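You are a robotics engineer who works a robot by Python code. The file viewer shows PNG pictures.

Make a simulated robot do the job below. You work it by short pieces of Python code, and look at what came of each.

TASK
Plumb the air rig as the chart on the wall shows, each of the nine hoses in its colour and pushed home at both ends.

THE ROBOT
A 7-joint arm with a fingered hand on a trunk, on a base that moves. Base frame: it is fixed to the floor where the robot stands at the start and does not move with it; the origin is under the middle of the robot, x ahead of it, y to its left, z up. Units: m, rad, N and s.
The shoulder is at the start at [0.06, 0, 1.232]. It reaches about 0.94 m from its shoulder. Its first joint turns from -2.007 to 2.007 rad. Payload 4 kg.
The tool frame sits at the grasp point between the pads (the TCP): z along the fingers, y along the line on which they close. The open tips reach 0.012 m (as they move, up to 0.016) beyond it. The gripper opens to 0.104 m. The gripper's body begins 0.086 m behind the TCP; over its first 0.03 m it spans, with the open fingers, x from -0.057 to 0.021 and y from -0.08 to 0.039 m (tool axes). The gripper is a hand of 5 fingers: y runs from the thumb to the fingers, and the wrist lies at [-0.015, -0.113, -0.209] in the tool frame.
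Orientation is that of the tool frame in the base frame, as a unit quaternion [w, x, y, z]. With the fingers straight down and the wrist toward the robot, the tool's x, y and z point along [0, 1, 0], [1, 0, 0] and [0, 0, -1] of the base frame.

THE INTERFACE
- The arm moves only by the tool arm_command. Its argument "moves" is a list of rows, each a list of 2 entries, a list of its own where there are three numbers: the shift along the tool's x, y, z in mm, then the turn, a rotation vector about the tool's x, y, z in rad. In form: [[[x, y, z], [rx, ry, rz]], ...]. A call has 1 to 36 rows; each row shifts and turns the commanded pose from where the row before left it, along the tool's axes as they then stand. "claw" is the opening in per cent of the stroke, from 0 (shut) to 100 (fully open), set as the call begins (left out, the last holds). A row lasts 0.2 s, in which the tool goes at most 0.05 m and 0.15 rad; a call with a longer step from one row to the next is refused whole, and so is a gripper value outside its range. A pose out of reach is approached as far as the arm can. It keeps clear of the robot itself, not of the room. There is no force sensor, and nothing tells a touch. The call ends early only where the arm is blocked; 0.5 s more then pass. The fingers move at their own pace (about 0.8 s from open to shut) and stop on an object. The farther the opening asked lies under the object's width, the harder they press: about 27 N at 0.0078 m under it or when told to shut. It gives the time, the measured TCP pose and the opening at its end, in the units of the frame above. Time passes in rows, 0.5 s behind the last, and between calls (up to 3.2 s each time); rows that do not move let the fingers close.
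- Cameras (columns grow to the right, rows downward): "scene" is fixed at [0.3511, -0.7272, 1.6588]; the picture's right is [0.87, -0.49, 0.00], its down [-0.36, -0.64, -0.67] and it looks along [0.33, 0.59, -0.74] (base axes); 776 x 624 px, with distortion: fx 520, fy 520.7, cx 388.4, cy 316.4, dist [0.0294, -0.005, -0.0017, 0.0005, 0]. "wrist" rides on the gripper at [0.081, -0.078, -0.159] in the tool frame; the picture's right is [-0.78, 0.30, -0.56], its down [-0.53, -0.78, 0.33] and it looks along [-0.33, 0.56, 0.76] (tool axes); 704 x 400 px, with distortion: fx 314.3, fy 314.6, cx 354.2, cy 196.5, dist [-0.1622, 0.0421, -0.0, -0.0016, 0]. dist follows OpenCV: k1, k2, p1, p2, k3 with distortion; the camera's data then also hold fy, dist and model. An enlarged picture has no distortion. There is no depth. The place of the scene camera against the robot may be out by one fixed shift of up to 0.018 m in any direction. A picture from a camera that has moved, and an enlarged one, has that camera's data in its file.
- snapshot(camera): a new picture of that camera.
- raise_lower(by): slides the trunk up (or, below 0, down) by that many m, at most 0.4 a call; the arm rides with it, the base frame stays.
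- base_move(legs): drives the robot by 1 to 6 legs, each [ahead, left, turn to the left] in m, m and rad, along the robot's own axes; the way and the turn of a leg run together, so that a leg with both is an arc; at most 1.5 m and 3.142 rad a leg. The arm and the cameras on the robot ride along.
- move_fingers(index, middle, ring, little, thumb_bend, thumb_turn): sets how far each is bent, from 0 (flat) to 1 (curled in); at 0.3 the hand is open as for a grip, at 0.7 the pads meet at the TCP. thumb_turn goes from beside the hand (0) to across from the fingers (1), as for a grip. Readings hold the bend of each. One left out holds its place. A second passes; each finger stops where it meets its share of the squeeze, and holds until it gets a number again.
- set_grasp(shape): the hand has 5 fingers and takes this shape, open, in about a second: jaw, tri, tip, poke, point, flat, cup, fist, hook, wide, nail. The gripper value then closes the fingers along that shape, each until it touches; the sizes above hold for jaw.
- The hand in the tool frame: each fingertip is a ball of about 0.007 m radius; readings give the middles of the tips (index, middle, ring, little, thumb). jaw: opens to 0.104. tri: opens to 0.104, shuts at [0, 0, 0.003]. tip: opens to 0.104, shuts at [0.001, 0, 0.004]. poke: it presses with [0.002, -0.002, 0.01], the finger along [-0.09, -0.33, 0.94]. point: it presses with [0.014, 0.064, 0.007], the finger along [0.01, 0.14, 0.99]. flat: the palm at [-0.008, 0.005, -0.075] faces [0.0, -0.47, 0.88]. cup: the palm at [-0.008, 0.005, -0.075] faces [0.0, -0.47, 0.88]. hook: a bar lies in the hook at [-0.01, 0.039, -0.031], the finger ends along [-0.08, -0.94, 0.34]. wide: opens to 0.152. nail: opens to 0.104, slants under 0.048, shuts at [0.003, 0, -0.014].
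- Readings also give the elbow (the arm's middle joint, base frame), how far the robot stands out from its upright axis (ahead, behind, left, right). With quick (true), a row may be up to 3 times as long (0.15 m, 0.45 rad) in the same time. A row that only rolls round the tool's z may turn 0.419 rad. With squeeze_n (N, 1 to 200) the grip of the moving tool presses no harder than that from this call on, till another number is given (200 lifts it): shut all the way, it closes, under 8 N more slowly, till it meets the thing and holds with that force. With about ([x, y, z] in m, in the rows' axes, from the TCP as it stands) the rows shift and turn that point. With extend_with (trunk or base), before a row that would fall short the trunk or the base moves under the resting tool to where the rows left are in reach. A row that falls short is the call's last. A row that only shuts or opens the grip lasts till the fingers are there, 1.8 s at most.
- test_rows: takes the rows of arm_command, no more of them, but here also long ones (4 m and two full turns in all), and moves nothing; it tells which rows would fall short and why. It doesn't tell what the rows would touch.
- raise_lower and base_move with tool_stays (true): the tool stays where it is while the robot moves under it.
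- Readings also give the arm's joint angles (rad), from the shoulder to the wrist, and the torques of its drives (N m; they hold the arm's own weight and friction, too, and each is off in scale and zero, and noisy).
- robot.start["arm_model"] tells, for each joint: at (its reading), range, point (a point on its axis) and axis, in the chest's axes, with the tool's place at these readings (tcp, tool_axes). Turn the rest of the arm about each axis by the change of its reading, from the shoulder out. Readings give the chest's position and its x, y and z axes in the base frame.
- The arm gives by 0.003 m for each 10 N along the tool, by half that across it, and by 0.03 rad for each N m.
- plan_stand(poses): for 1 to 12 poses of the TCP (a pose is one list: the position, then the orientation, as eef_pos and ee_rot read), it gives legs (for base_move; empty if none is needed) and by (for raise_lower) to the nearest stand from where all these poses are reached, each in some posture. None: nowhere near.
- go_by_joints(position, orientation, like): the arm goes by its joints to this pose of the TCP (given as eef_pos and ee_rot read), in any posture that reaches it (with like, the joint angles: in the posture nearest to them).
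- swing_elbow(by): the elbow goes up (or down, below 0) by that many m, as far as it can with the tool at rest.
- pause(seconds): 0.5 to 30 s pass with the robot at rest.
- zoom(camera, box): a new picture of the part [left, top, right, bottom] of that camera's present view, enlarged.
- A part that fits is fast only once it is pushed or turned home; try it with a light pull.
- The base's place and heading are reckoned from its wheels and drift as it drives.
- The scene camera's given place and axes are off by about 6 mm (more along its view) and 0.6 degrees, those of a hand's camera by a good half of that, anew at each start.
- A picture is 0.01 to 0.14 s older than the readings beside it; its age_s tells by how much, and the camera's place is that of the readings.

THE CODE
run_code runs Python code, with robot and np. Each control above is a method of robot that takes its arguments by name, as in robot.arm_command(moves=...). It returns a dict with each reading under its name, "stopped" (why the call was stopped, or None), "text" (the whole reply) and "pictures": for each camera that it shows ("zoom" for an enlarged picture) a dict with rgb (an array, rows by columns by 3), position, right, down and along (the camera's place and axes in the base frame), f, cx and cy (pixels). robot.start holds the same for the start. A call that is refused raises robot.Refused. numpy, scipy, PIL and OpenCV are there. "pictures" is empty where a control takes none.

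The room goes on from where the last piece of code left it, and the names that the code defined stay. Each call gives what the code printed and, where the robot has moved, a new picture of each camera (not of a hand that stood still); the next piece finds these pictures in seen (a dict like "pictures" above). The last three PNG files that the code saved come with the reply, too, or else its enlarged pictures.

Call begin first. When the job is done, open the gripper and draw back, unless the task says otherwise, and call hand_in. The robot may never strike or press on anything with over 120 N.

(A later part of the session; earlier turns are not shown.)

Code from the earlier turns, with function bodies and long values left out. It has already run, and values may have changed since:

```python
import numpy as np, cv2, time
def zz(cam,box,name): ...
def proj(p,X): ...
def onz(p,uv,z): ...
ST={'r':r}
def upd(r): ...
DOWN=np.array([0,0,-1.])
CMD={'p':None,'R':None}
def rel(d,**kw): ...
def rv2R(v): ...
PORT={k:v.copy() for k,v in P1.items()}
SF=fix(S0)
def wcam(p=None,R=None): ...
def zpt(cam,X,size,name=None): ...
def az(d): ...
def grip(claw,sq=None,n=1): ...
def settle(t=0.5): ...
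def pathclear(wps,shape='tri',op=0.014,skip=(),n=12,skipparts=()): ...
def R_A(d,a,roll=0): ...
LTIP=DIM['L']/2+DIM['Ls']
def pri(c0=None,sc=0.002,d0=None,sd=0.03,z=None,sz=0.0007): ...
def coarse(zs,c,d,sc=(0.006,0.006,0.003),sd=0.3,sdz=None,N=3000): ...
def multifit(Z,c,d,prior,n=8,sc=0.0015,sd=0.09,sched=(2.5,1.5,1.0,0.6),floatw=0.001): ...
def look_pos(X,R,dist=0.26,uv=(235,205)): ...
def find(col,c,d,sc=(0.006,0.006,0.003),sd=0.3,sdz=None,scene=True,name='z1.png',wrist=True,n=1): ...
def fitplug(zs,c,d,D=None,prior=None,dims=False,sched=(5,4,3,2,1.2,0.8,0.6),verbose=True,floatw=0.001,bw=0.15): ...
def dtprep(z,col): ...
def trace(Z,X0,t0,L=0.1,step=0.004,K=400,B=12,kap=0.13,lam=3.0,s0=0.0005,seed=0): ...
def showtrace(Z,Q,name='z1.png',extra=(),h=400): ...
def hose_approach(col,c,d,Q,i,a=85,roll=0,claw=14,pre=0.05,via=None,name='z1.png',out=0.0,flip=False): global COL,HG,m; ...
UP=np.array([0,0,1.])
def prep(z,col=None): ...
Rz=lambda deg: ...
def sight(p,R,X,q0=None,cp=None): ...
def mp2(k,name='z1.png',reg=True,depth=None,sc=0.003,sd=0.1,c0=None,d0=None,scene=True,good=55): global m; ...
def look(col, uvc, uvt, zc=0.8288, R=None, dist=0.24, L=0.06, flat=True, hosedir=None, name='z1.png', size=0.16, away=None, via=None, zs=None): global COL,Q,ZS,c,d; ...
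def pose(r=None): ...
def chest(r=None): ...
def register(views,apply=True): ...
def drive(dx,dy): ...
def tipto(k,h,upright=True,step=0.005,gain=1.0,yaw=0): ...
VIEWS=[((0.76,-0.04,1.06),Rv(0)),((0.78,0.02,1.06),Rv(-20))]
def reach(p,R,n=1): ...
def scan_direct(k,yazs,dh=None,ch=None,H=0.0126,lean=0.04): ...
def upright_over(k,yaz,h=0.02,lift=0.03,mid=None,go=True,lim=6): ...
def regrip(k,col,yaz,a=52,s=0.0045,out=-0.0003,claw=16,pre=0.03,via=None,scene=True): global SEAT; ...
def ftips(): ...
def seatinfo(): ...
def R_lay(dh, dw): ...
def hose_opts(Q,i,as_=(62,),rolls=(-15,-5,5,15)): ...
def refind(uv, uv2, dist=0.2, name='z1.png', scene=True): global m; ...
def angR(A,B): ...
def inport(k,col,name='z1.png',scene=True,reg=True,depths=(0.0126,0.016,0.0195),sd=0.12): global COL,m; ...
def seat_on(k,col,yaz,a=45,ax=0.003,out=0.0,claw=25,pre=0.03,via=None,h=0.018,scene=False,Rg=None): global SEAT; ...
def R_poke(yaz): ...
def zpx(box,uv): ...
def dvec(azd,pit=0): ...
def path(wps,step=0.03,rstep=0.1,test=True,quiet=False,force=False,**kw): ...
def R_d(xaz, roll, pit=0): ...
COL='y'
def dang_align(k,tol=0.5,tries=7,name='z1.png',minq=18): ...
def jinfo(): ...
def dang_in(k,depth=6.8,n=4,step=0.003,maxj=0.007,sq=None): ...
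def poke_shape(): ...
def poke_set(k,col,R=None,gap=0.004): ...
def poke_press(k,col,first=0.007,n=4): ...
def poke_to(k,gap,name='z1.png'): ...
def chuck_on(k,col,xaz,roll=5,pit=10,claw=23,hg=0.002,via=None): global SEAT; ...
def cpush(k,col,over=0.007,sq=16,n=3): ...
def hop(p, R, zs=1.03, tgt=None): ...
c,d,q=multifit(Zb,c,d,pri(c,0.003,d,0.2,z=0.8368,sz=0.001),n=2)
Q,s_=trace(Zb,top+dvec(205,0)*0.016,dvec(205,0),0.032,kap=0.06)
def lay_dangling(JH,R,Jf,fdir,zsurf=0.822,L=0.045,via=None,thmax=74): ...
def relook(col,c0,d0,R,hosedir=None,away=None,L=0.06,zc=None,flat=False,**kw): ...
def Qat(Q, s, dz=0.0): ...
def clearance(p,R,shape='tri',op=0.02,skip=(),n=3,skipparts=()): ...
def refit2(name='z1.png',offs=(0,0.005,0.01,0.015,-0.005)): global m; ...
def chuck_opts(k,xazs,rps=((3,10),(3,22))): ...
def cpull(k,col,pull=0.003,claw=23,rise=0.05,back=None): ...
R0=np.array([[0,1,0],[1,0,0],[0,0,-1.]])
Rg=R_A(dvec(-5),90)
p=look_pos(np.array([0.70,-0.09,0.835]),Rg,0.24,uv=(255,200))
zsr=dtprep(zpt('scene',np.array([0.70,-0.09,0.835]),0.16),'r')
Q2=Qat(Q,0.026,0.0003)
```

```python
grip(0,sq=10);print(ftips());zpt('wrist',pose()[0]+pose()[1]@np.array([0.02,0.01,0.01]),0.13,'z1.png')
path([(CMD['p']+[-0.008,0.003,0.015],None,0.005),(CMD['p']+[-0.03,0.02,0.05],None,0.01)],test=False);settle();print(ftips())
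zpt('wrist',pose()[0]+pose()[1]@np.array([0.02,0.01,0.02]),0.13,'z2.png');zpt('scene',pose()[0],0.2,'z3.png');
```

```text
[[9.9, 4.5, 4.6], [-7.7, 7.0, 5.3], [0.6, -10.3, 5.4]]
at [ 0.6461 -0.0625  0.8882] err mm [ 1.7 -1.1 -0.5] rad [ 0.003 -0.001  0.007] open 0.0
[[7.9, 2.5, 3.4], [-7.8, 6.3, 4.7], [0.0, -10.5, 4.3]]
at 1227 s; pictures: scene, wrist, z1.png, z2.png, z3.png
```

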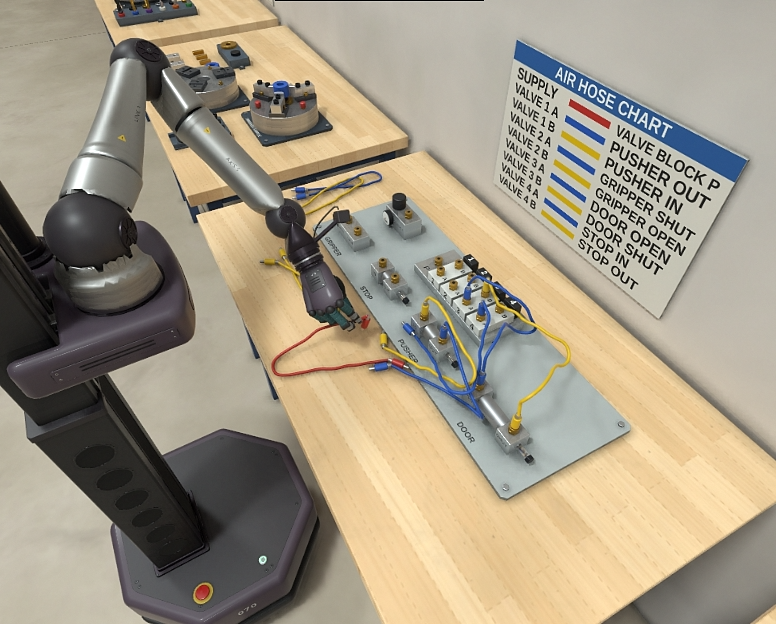

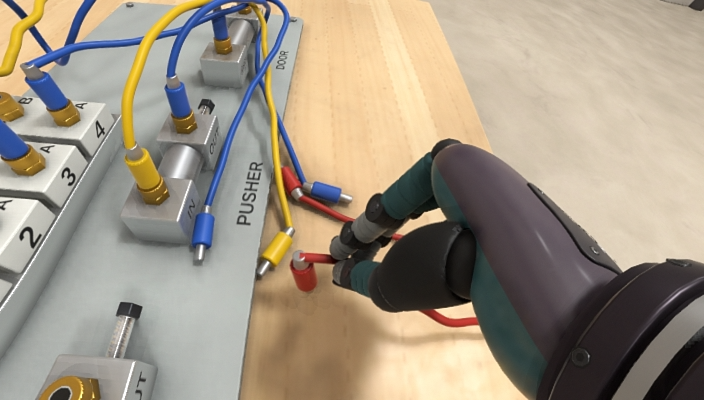

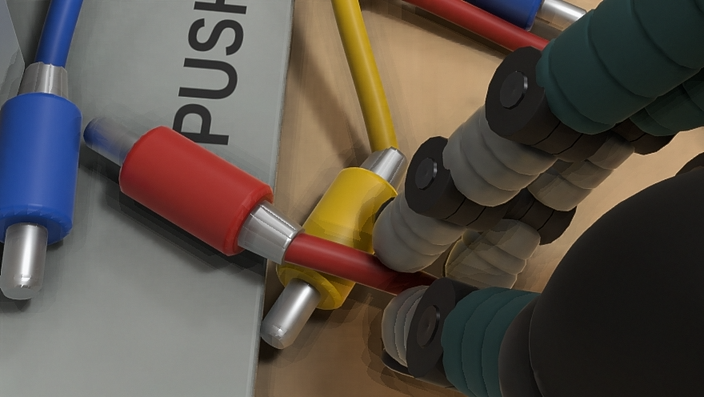

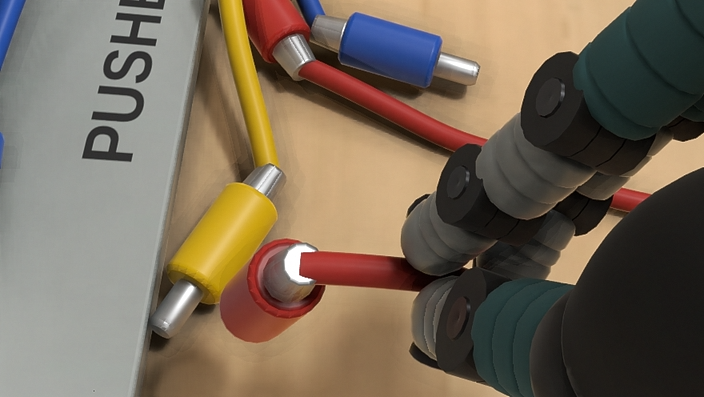

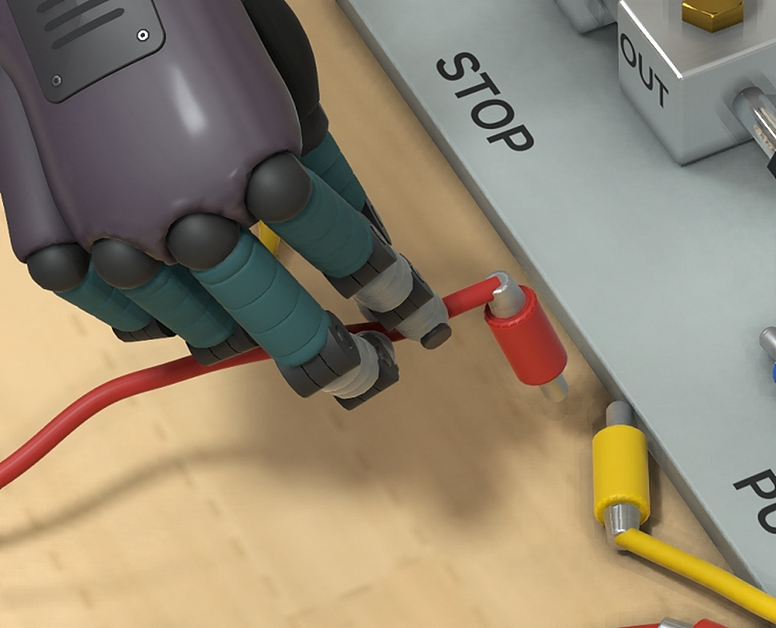

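```python
robot.pause(seconds=2);upd(robot.pause(seconds=0.5))
pm,Rm=pose();m=find('r',pm+Rm@np.array([0.026,-0.004,0.014])+DOWN*0.02,DOWN,sc=0.005,sd=0.1,scene=True,name='z1.png')
JH=m['ch']-m['dh']*0.020;print(JH)
th=JH-np.array([0,-0.002,0.004]);th/=np.linalg.norm(th);print('first segment world',np.round(Rm@th,2),az(Rm@th),np.round(Rm,2))
```

```text
t=1232.5 score 1.59 inl [66, 44] c [ 0.677  -0.0616  0.8619] az 96 pitch -86 | hand [ 15.9 -13.1  36.1] a=-27.9 dy=-0.11
[ 0.0252 -0.0109  0.0185]
first segment world [ 1.   -0.05 -0.08] -2.645453721892892 [[ 0.85 -0.33  0.4 ]
 [-0.28 -0.94 -0.19]
 [ 0.44  0.05 -0.9 ]]
at 1233 s; pictures: scene, wrist, z1.png
```

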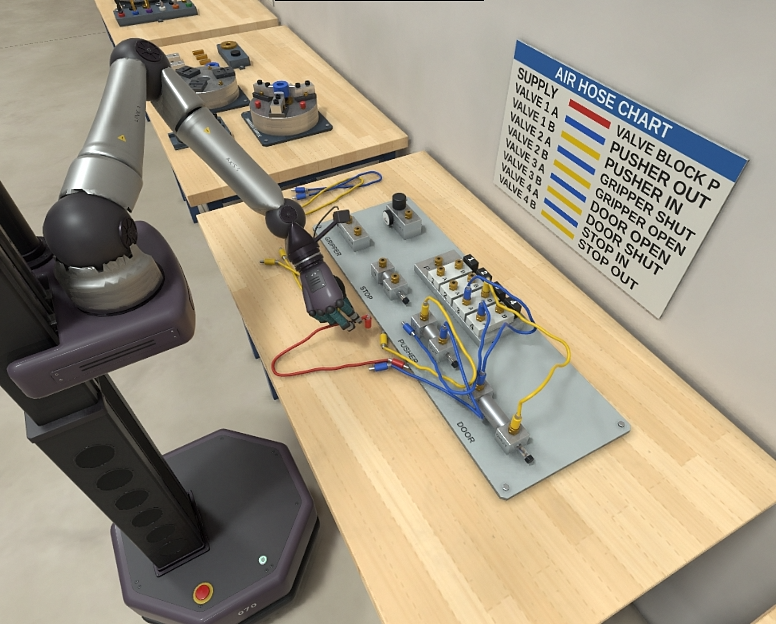

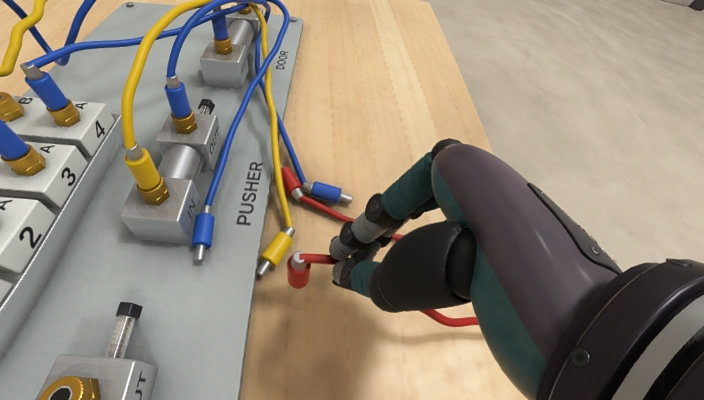

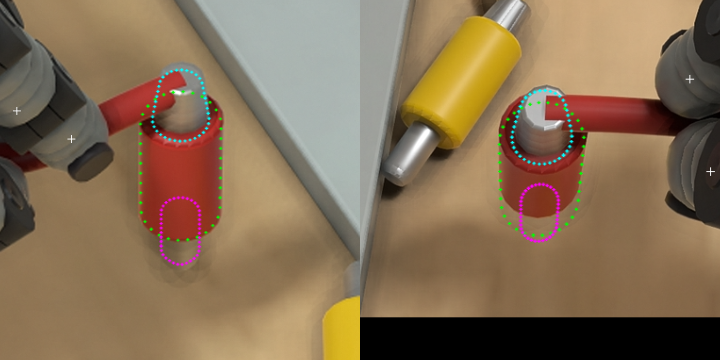

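```python
R=Rz(25)@rv2R(CMD['R'][:,1]*0.0)@CMD['R']
path([(np.array([0.63,0.02,0.95]),None),(np.array([0.57,0.22,1.03]),R),(np.array([0.56,0.28,1.04]),R)],step=0.015,rstep=0.06);settle();print(ftips())
zz('scene',(250,230,470,410),'z2.png');
```

```text
at [0.5601 0.2776 1.0395] err mm [ 0.1 -2.4 -0.5] rad [-0.001 -0.005 -0.002] open 0.0
[[7.5, 1.6, 4.3], [-7.8, 7.1, 4.9], [0.0, -10.5, 4.3]]
at 1244 s; pictures: scene, wrist, z2.png
```

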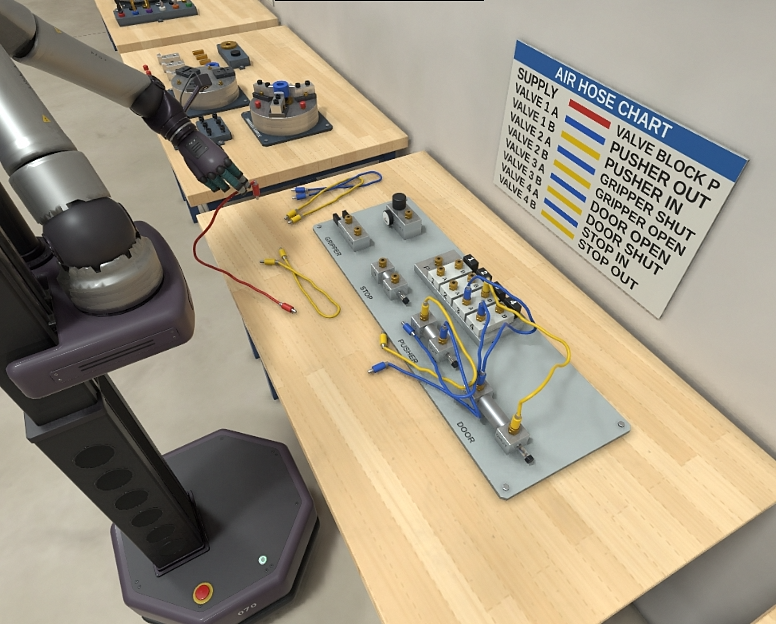

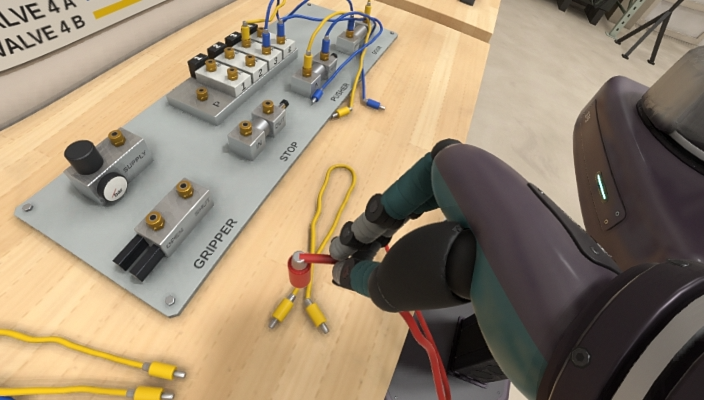

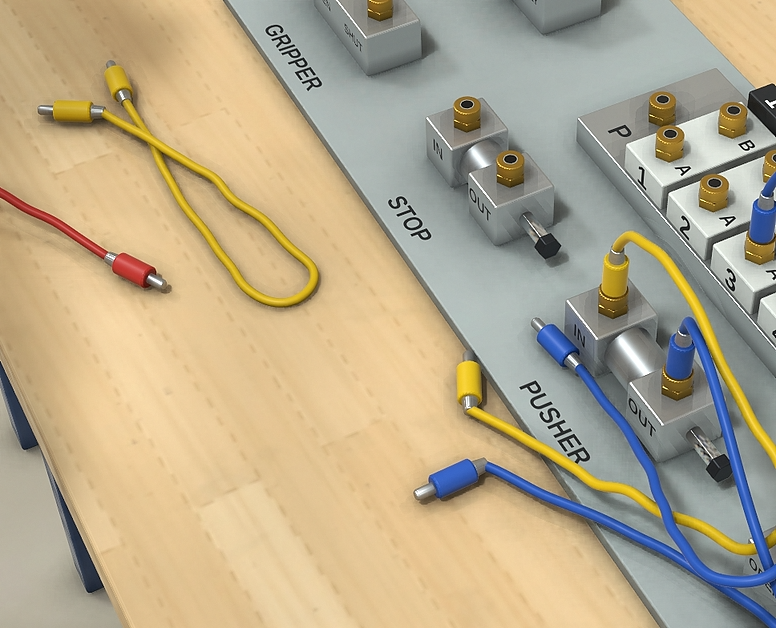

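```python
R=Rz(-28)@CMD['R']
lay_dangling(JH,R,(0.708,0.155),dvec(-5),zsurf=0.830,thmax=74,via=[(np.array([0.68,0.20,0.96]),R,0.015)])
zpt('wrist',pose()[0]+[0.03,0.0,-0.0],0.15,'z1.png');print(pose()[0])
```

```text
clear [(21.0, 'mtip', 'table', 1.0), (10.9, 'mtip', 'table', 1.0)]
[0.6753 0.1562 0.8479]
at 1255 s; pictures: scene, wrist, z1.png
```

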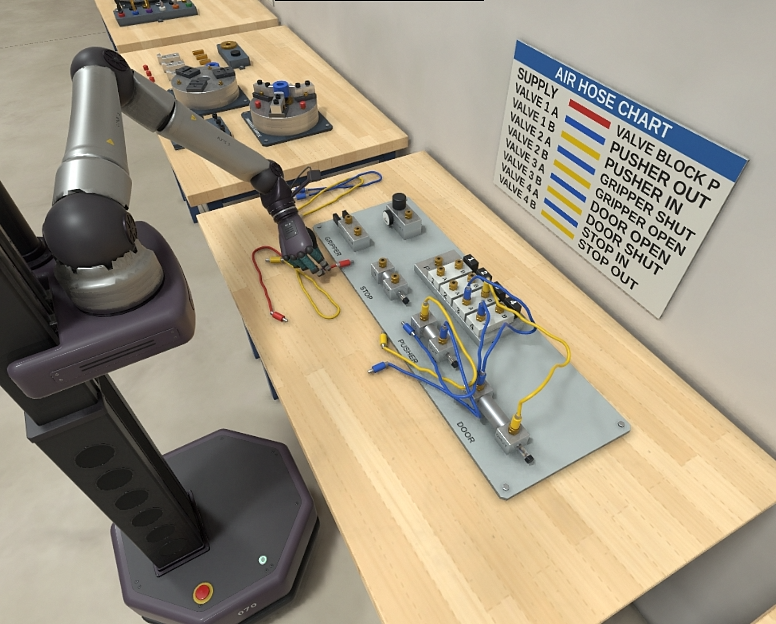

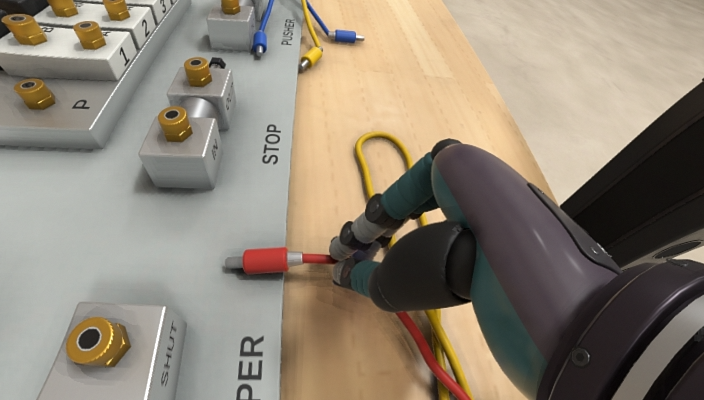

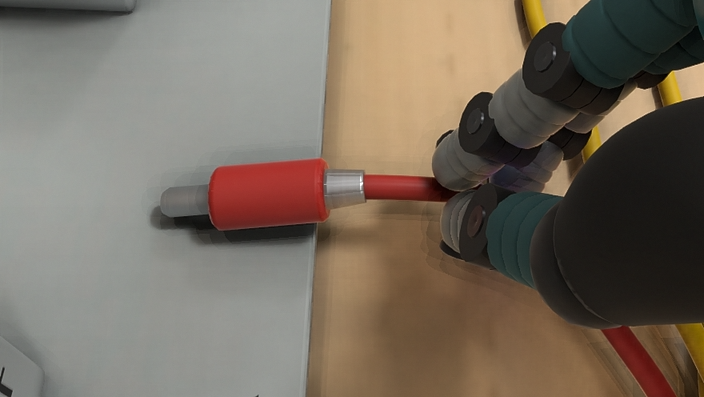

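```python
rel([0.004,0,-0.005],step=0.004,test=False,quiet=True);grip(20)
rel(-CMD['R'][:,2]*0.025,step=0.006,test=False,quiet=True);settle();zpt('wrist',pose()[0]+[0.03,0.0,-0.02],0.15,'z2.png')
w=wcam();print(proj(w,np.array([0.73,0.155,0.837])))
```

```text
[259.9516 265.5152]
at 1259 s; pictures: scene, wrist, z2.png
```

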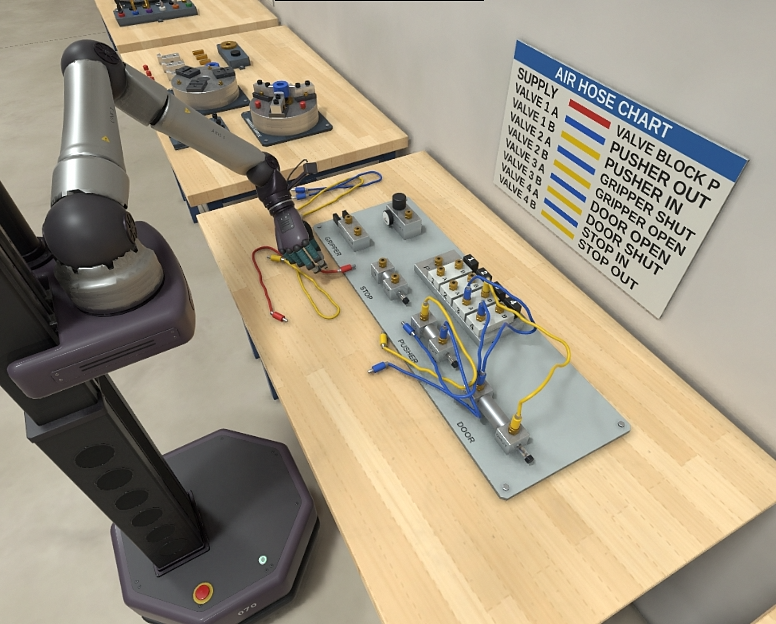

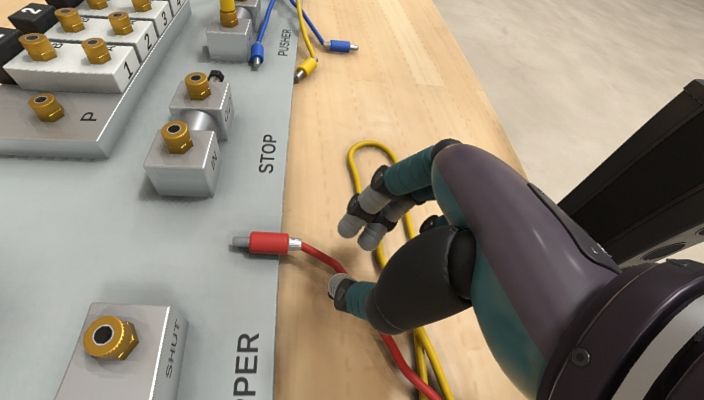

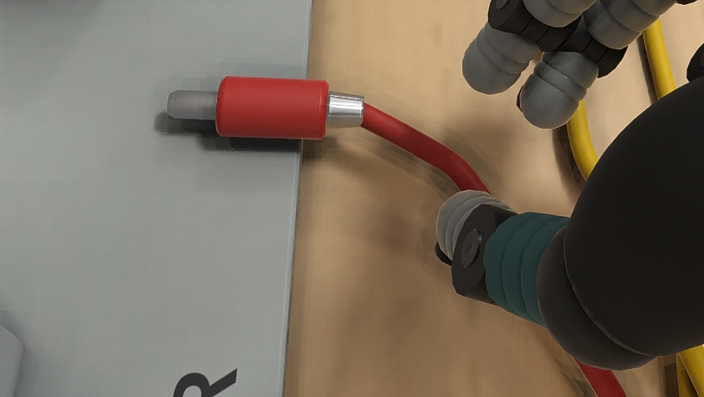

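```python
def here(col,uvc,uvt,zc,L=0.06,flat=False,hosedir=None,name='z1.png',size=0.16,scene=True):
    # as look, but from the present pose, with wrist pixels
    global c,d,Q,COL
    COL=col;w=wcam();c0=onz(w,uvc,zc);d0=onz(w,uvt,zc)-c0;d0/=np.linalg.norm(d0);X=c0-d0*0.02
    Z=[dtprep(zpt('scene',X,size),col),dtprep(zpt('wrist',X,size),col)]
    c1,d1,s=coarse(Z,c0,d0,(0.003,0.003,0.002 if flat else 0.005),0.15,0.06 if flat else 0.2)
    c,d,q=multifit(Z,c1,d1,pri(c1,0.003,d1,0.2,z=zc if flat else None,sz=0.0005),n=2)
    top=c-d*0.0225;best=None
    for t0 in ([hosedir] if hosedir is not None else [-d,Rz(35)@-d,Rz(-35)@-d]):
        t0=np.array(t0,float);t0/=np.linalg.norm(t0);Q_,s_=trace(Z,top+t0*0.002,t0,L)
        if best is None or s_[:10].mean()>best[1][:10].mean(): best=(Q_,s_)
    Q,s_=best;t=Q[1]-Q[6]
    print('c',np.round(c,4),'az %.0f pitch %.0f'%(az(d),np.degrees(np.arcsin(d[2]))),'inl',q,'hose az %.0f'%az(t),'z',np.round((Q[::2,2]-0.822)*1000,1),'score',np.round(s_[::2],1))
    showtrace(Z,Q,name,extra=[c,c+d*LTIP],h=340)
path([(CMD['p']+[-0.02,0.03,0.03],None)],quiet=True);settle()
w=wcam();c0=onz(SF,(346,268),0.837);print(c0)
here('r',proj(w,c0),proj(w,c0+dvec(-8)*0.025),0.837,L=0.04)
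```

```text
[0.7249 0.1401 0.837 ]
c [0.7232 0.138  0.838 ] az -3 pitch 0 inl [107, 111] hose az -32 z [15.7 14.9 14.  12.8 12.  11.5] score [0.9 0.9 0.9 0.9 0.9 0.9]
at 1261 s; pictures: scene, wrist, z1.png
```

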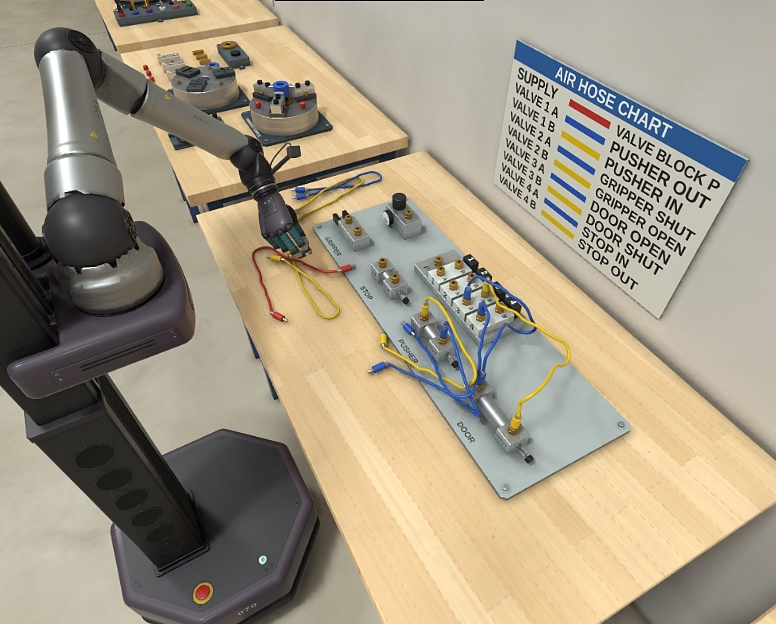

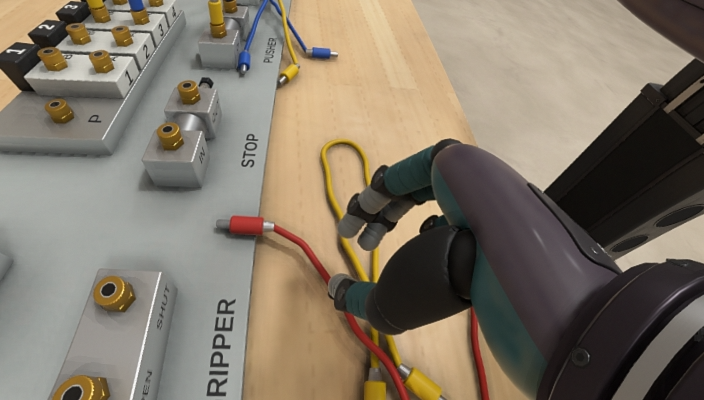

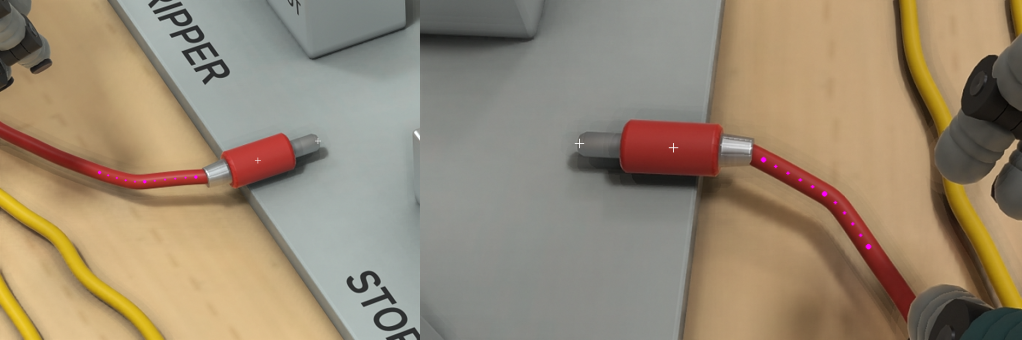

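```python
def short_pick(col,s=0.016,a=88,roll=0,dz=0.0,claw=12,via=None,lift=True,sq=10,back=0.008):
    global m,JH
    Q2=Qat(Q,s,dz)
    # the first piece is straight: fit a line through it
    A=Q[:6];t=A[0]-A[-1];t/=np.linalg.norm(t);X=Q2[3].copy();Q2=X+np.outer(0.004*(3-np.arange(7)),t)
    hose_approach(col,c,d,Q2,3,a=a,roll=roll,claw=claw,pre=0.04,via=via)
    if lift: short_lift(sq,back)
def short_lift(sq=10,back=0.008):
    grip(0,sq=sq);print(ftips());t=HG['t']*[1,1,0]
    path([(CMD['p']-t*back*0.5+UP*0.02,None,0.005),(CMD['p']-t*back+UP*0.062,None,0.01)],test=False,quiet=True);settle();print(ftips())
    zpt('wrist',pose()[0]+pose()[1]@np.array([0.015,0,0.02]),0.13,'z2.png')
short_pick('r')
```

```text
clear [(45.1, 'mtip', 'table', 1.0), (21.3, 'mtip', 'table', 1.0), (5.5, 'mtip', 'table', 1.0)]
  t=1262.6 locate score 1.00 inl [93] shift [ 1.2  1.3 -1.2] hand [36.6 -9.  26. ] a=83.0 dy=-0.45
  t=1264.4 locate score 1.00 inl [113] shift [ 0.5  0.  -0.7] hand [34.3 -8.3  6. ] a=81.4 dy=-0.45
   e [-2.5  0.2 -1.7]
  t=1265.5 locate score 1.00 inl [109] shift [ 0.3  0.5 -0.9] hand [36.7 -8.8  8. ] a=81.0 dy=-0.44
   e [-0.2 -0.4  0.3]
[[9.6, 5.6, 5.4], [-7.0, 5.2, 6.6], [0.9, -11.6, 4.3]]
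[[9.6, 5.6, 5.4], [-7.5, 7.0, 5.0], [0.8, -10.2, 3.9]]
at 1270 s; pictures: scene, wrist, z1.png, z2.png
```

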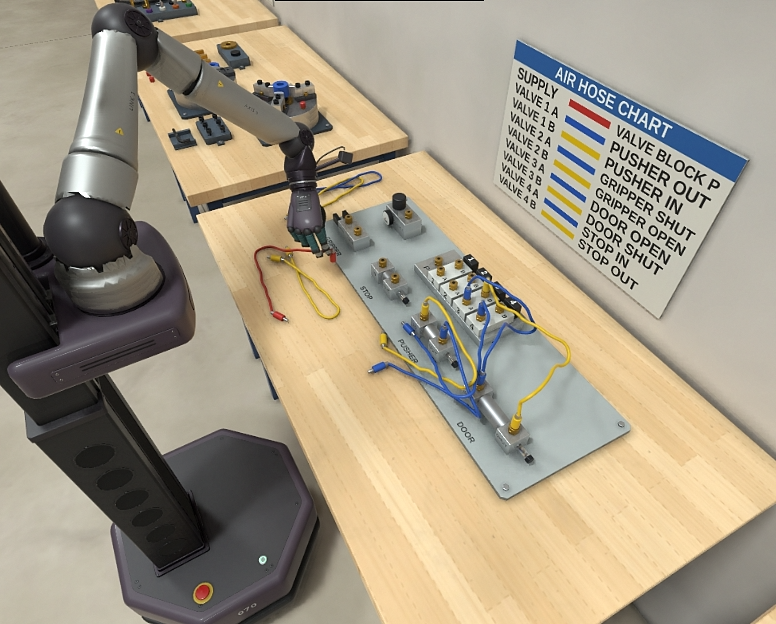

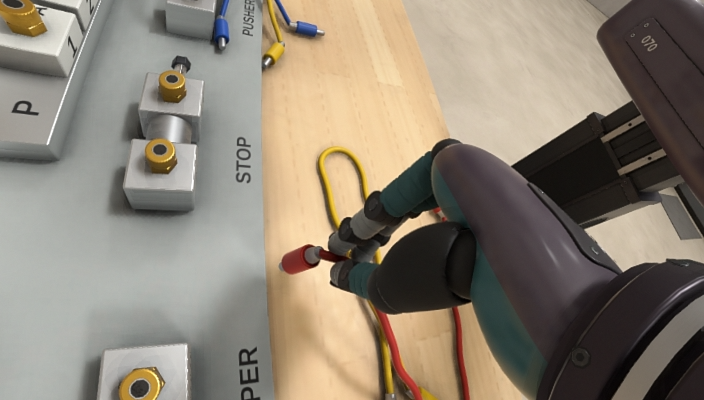

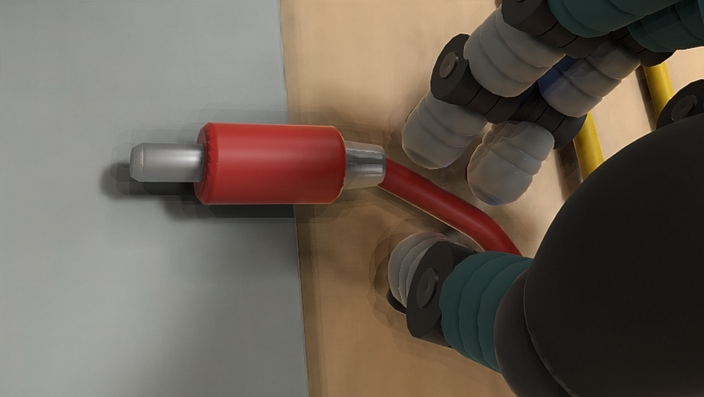

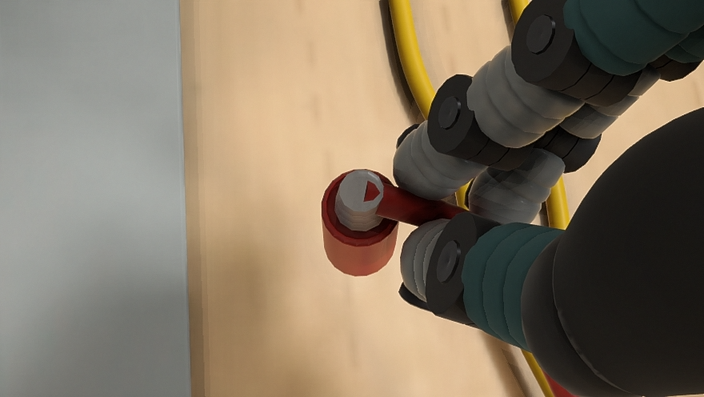

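```python
def dang_meas(col,scene=True):
    global m,JH
    upd(robot.pause(seconds=2.5));pm,Rm=pose()
    m=find(col,pm+Rm@np.array([0.018,-0.004,0.005])+DOWN*0.020,DOWN,sc=0.003,sd=0.06,scene=scene,name='z1.png');JH=m['ch']-m['dh']*0.020;print('JH',np.round(JH*1000,1))
def dang_opts(k,xazs,rps=((30,15),)):
  for roll,pit in rps:
    for xaz in xazs:
        R=R_d(xaz,roll,pit);p=PORT[k]+UP*(0.002+0.0453)-R@JH
        print(roll,pit,xaz,clearance(p-UP*0.015,R,op=0.003,n=1,skip=(k,)),sight(p,R,PORT[k]+UP*0.005),sight(p,R,PORT[k]+UP*0.035))
dang_meas('r');dang_opts('P',(-45,-30,-15,0,15,30,45))
```

```text
t=1275.9 score 1.46 inl [48, 64] c [0.6985 0.1478 0.8775] az 96 pitch -90 | hand [16.3 -5.8 27.5] a=-9.0 dy=0.00
JH [19.4 -5.8  7.7]
30 15 -45 [(40.8, 'idip', '1A')] (-18, 'fore', None) (4, 'fore', None)
30 15 -30 [(39.0, 'itip', '1A')] (-11, 'fore', None) (-33, 'fore', None)
30 15 -15 [(37.1, 'itip', '1A')] (27, 'itip', None) (5, 'itip', None)
30 15 0 [(34.8, 'mtip', '1A')] (26, 'mtip', 0.38) (4, 'itip', 0.38)
30 15 15 [(31.0, 'mtip', '1A')] (23, 'mtip', 0.81) (3, 'mtip', 0.81)
30 15 30 [(29.0, 'mtip', '1A')] (21, 'mtip', 1.17) (-1, 'mtip', 1.17)
30 15 45 [(29.1, 'mtip', '1A')] (19, 'ttip', 1.07) (0, 'ttip', 1.07)
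at 1276 s; pictures: scene, wrist, z1.png
```

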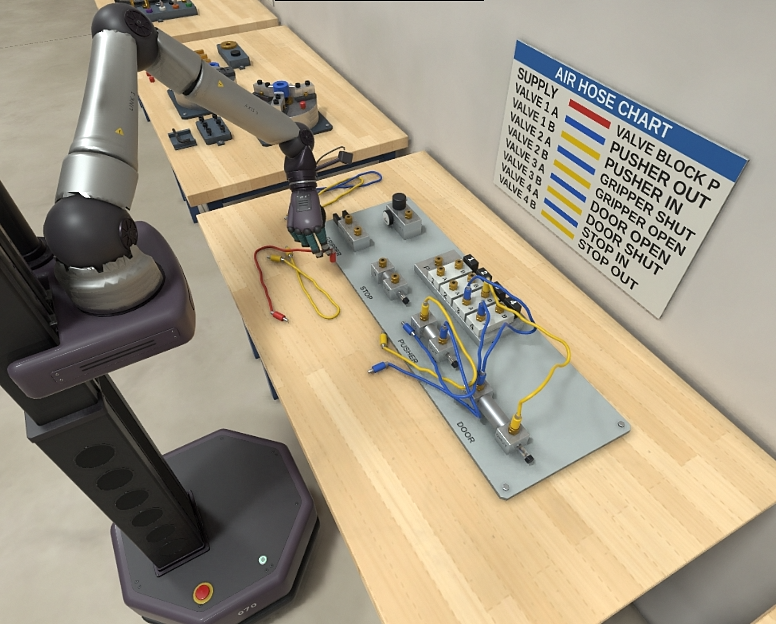

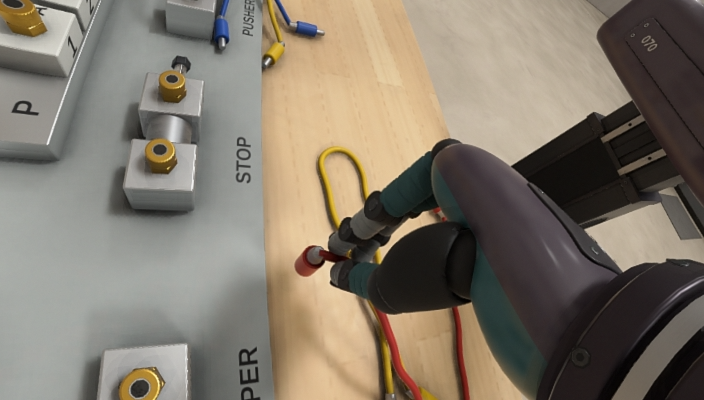

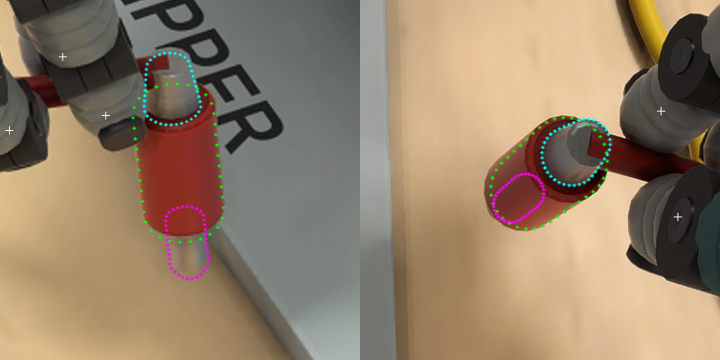

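```python
def dang_over(k,xaz,roll=30,pit=15,via=None,h=0.022):
    R=R_d(xaz,roll,pit);p=PORT[k]+UP*(h+0.0453)-R@JH
    wps=(via or [])+[(p+UP*0.025,R),(p,R,0.008)]
    print(' clear',pathclear(wps,op=0.003))
    path(wps,step=0.018,rstep=0.07,quiet=True);settle();upd(robot.pause(seconds=2))
    pm,Rm=pose();mp2(k,c0=pm+Rm@JH+DOWN*0.020,d0=DOWN,sc=0.003,sd=0.08,good=45);jinfo()
dang_over('P',15,28,12,via=[(np.array([0.75,0.14,0.97]),R_d(-10,12,3)),(np.array([0.86,0.07,0.98]),R_d(10,24,10))])
```

```text
clear [(70.4, 'ttip', 'panel', 0.08), (83.2, 'ttip', 'SI', 0.5), (79.3, 'ttip', '1A', 1.0), (58.6, 'ttip', '1A', 1.0)]
  t=1284.9 inl [3, 115] reg 5.1 [-0.3  0.4 -0.8] hand [ 23.2 -16.4  24.2] TIP [-0.7  1.1 22. ] tilt [-1.7  3.5] open 0.0
   junction in hand [19.1 -5.4  6.5] [[9.6, 5.6, 5.4], [-6.4, 6.0, 5.0], [0.8, -10.2, 3.9]]
at 1285 s; pictures: scene, wrist, z1.png
```

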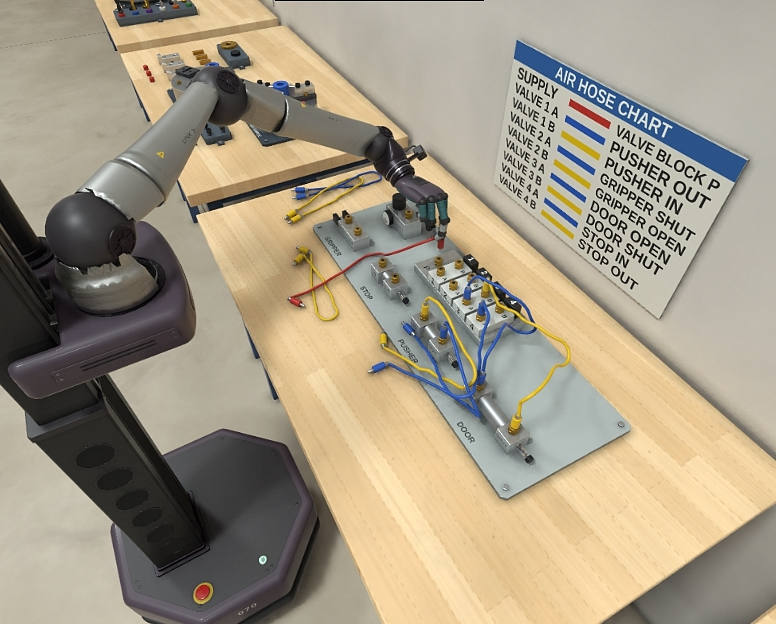

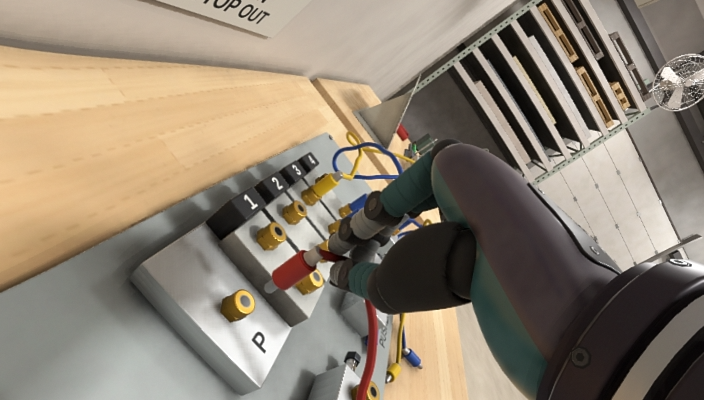

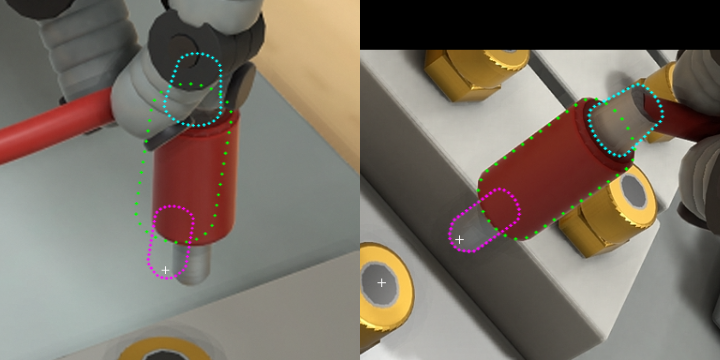

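```python
def swing(n=4):
    out=[]
    for i in range(n):
        pm,Rm=pose();zw=prep(zpt('wrist',pm+Rm@JH+DOWN*0.02,0.1),COL);c0=pm+Rm@JH+DOWN*0.02
        c1,d1,s=coarse([zw],c0,DOWN,0.002,0.08,N=600);c1,d1,q=fitplug([zw],c1,d1,sched=(1.5,0.8,0.6),bw=0.2,verbose=False,prior=pri(c0,0.002,DOWN,0.1))
        out.append(np.r_[np.degrees(d1[:2]),q[0]]);upd(robot.pause(seconds=0.5))
    print('  t=%.1f'%ST['r']['t'],np.round(out,1).tolist())
swing();upd(robot.pause(seconds=8));swing()
```

```text
t=1290.4 [[0.2, -4.0, 94.0], [-0.5, -1.7, 93.0], [-0.1, -0.7, 115.0], [-0.5, -0.6, 117.0]]
  t=1300.4 [[-0.2, -0.4, 117.0], [-0.2, -0.4, 117.0], [-0.2, -0.4, 116.0], [-0.2, -0.5, 117.0]]
at 1300 s; pictures: scene, wrist, 2249_zoom.png, 2251_zoom.png, 2253_zoom.png
```

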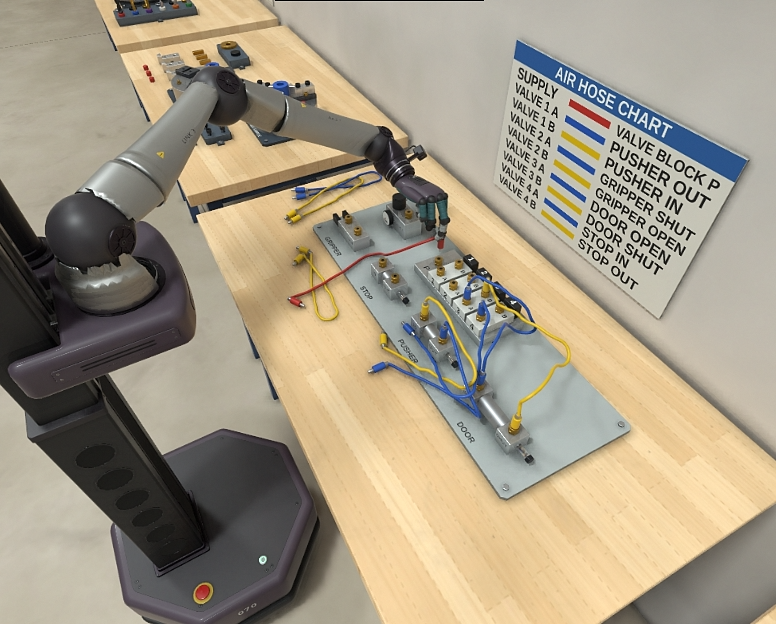

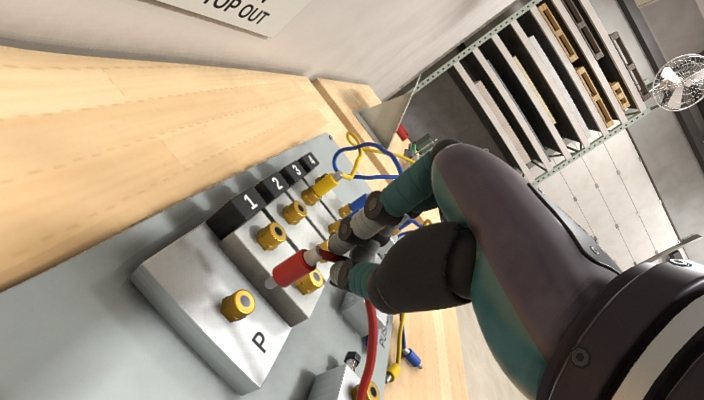

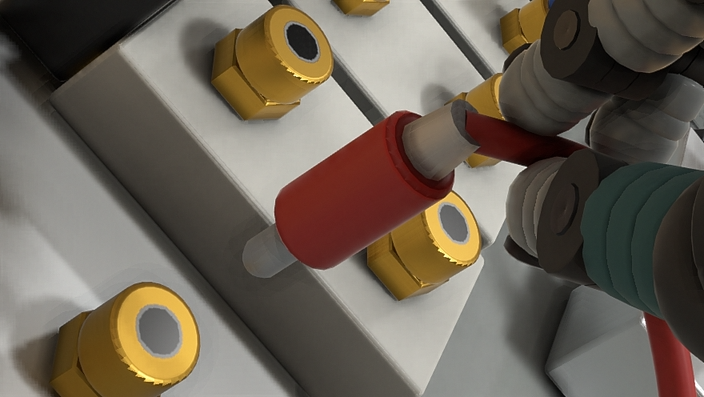

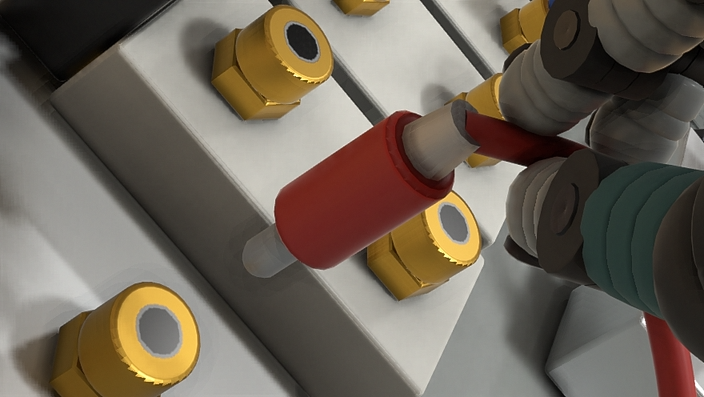

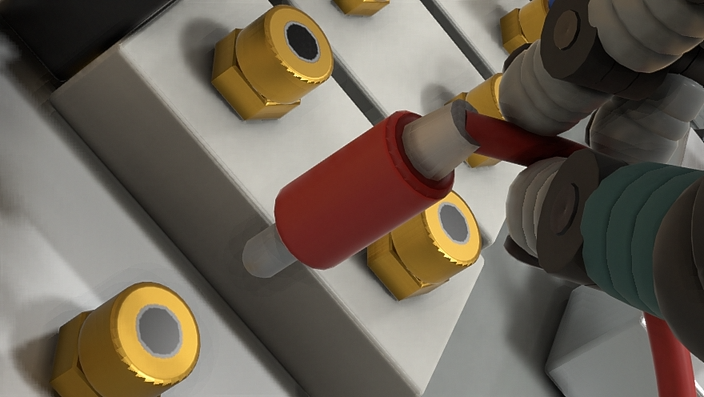

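```python
def dang_align(k,tol=0.55,tries=7,name='z1.png',minq=18):
    for i in range(tries):
        if min(m['q'])<minq: raise RuntimeError('poor fit')
        if np.linalg.norm(m['err'][:2])<tol and m['err'][2]<3.5: return True
        far=m['err'][2]>8 or np.linalg.norm(m['err'][:2])>3
        tipto(k,0.004 if far else 0.002,upright=False,gain=1.0 if (far or np.linalg.norm(m['err'][:2])>1.2) else 0.7,step=0.003)
        upd(robot.pause(seconds=5 if far else 3.5))
        mp2(k,name,sc=0.002,sd=0.05,good=45)
    return np.linalg.norm(m['err'][:2])<tol+0.3
def dang_enter(k):
    rel([0,0,-(m['err'][2]/1000+0.0045)],step=0.002,test=False,quiet=True);settle();mp2(k,'z1.png',sc=0.002,sd=0.06,good=45);jinfo()
    if m['err'][2]<-1 and np.linalg.norm(m['d'][:2])<0.08 and np.linalg.norm(m['err'][:2])<1.3: return dang_in(k,n=5,maxj=0.008)
    return False
pm,Rm=pose();mp2('P',c0=pm+Rm@JH+DOWN*0.020,d0=DOWN,sc=0.002,sd=0.05,good=45)
ok=dang_align('P');print(ok)
if ok: print(dang_enter('P'))
```

```text
t=1300.4 inl [55, 118] reg 5.1 [-0.3  0.4 -0.8] hand [ 23.5 -15.2  24.6] TIP [ 0.7 -1.7 22.1] tilt [ 0.1 -0.3] open 0.0
  t=1308.0 inl [51, 119] reg 4.5 [-0.5  0.1  0.1] hand [ 23.4 -15.1  25.1] TIP [ 0.4 -0.5  4. ] tilt [ 0.1 -0.1] open 0.0
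  t=1312.5 inl [52, 108] reg 4.4 [-0.6  0.2 -0.1] hand [ 23.3 -15.   25.3] TIP [0.1 0.  2.1] tilt [ 0.1 -0.2] open 0.0
True
  t=1314.2 inl [47, 109] reg 4.2 [ 0.  -0.2  0.5] hand [ 23.2 -14.2  23.6] TIP [-0.2 -0.5 -2.4] tilt [-0.5 -2.8] open 0.0
   junction in hand [19.3 -5.3  4.8] [[9.6, 5.6, 5.4], [-6.4, 6.0, 5.0], [0.8, -10.2, 3.9]]
  t=1315.4 inl [56, 106] reg 4.3 [-0.7 -0.3  1.2] hand [ 23.2 -14.8  22.5] TIP [-0.4 -1.  -3.3] tilt [-1.7  1.1] open 0.0
   junction in hand [19.3 -4.5  4.4] [[9.6, 5.6, 5.4], [-6.4, 6.0, 5.0], [0.8, -10.2, 3.9]]
  t=1316.6 inl [65, 106] reg 3.5 [-0.1 -0.3  0.8] hand [ 23.5 -13.8  22.5] TIP [-0.1 -0.4 -5.8] tilt [ 0.6 -0.5] open 0.0
   junction in hand [19.  -4.2  4.1] [[9.6, 5.6, 5.4], [-8.0, 6.5, 5.1], [0.8, -10.2, 3.9]]
at [0.8982 0.0214 0.9174] err mm [ 2.9 -1.8  3.9] rad [ 0.    -0.005 -0.001] open 0.0
  t=1317.8 inl [56, 110] reg 3.4 [-0.5 -0.2  0.8] hand [ 23.1 -13.5  21.3] TIP [-0.1 -0.4 -6.4] tilt [-0.2  0.4] open 0.0
   junction in hand [18.8 -3.6  3. ] [[10.1, 4.0, 5.7], [-8.0, 6.5, 5.1], [1.6, -10.9, 5.1]]
at [0.8968 0.0231 0.915 ] err mm [ 1.7 -0.4  4.5] rad [ 0.001 -0.009  0.   ] open 0.0
  t=1319.1 inl [42, 105] reg 3.3 [ 0.3 -0.4  1.1] hand [ 22.8 -12.7  19.5] TIP [ 0.  -0.4 -7.3] tilt [-0.8 -1.5] open 0.0
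   junction in hand [18.9 -3.3  0.9] [[10.1, 4.0, 5.7], [-8.0, 6.5, 5.1], [1.3, -12.0, 5.6]]
True
at 1319 s; pictures: scene, wrist, z2.png, z3.png, z1.png
```

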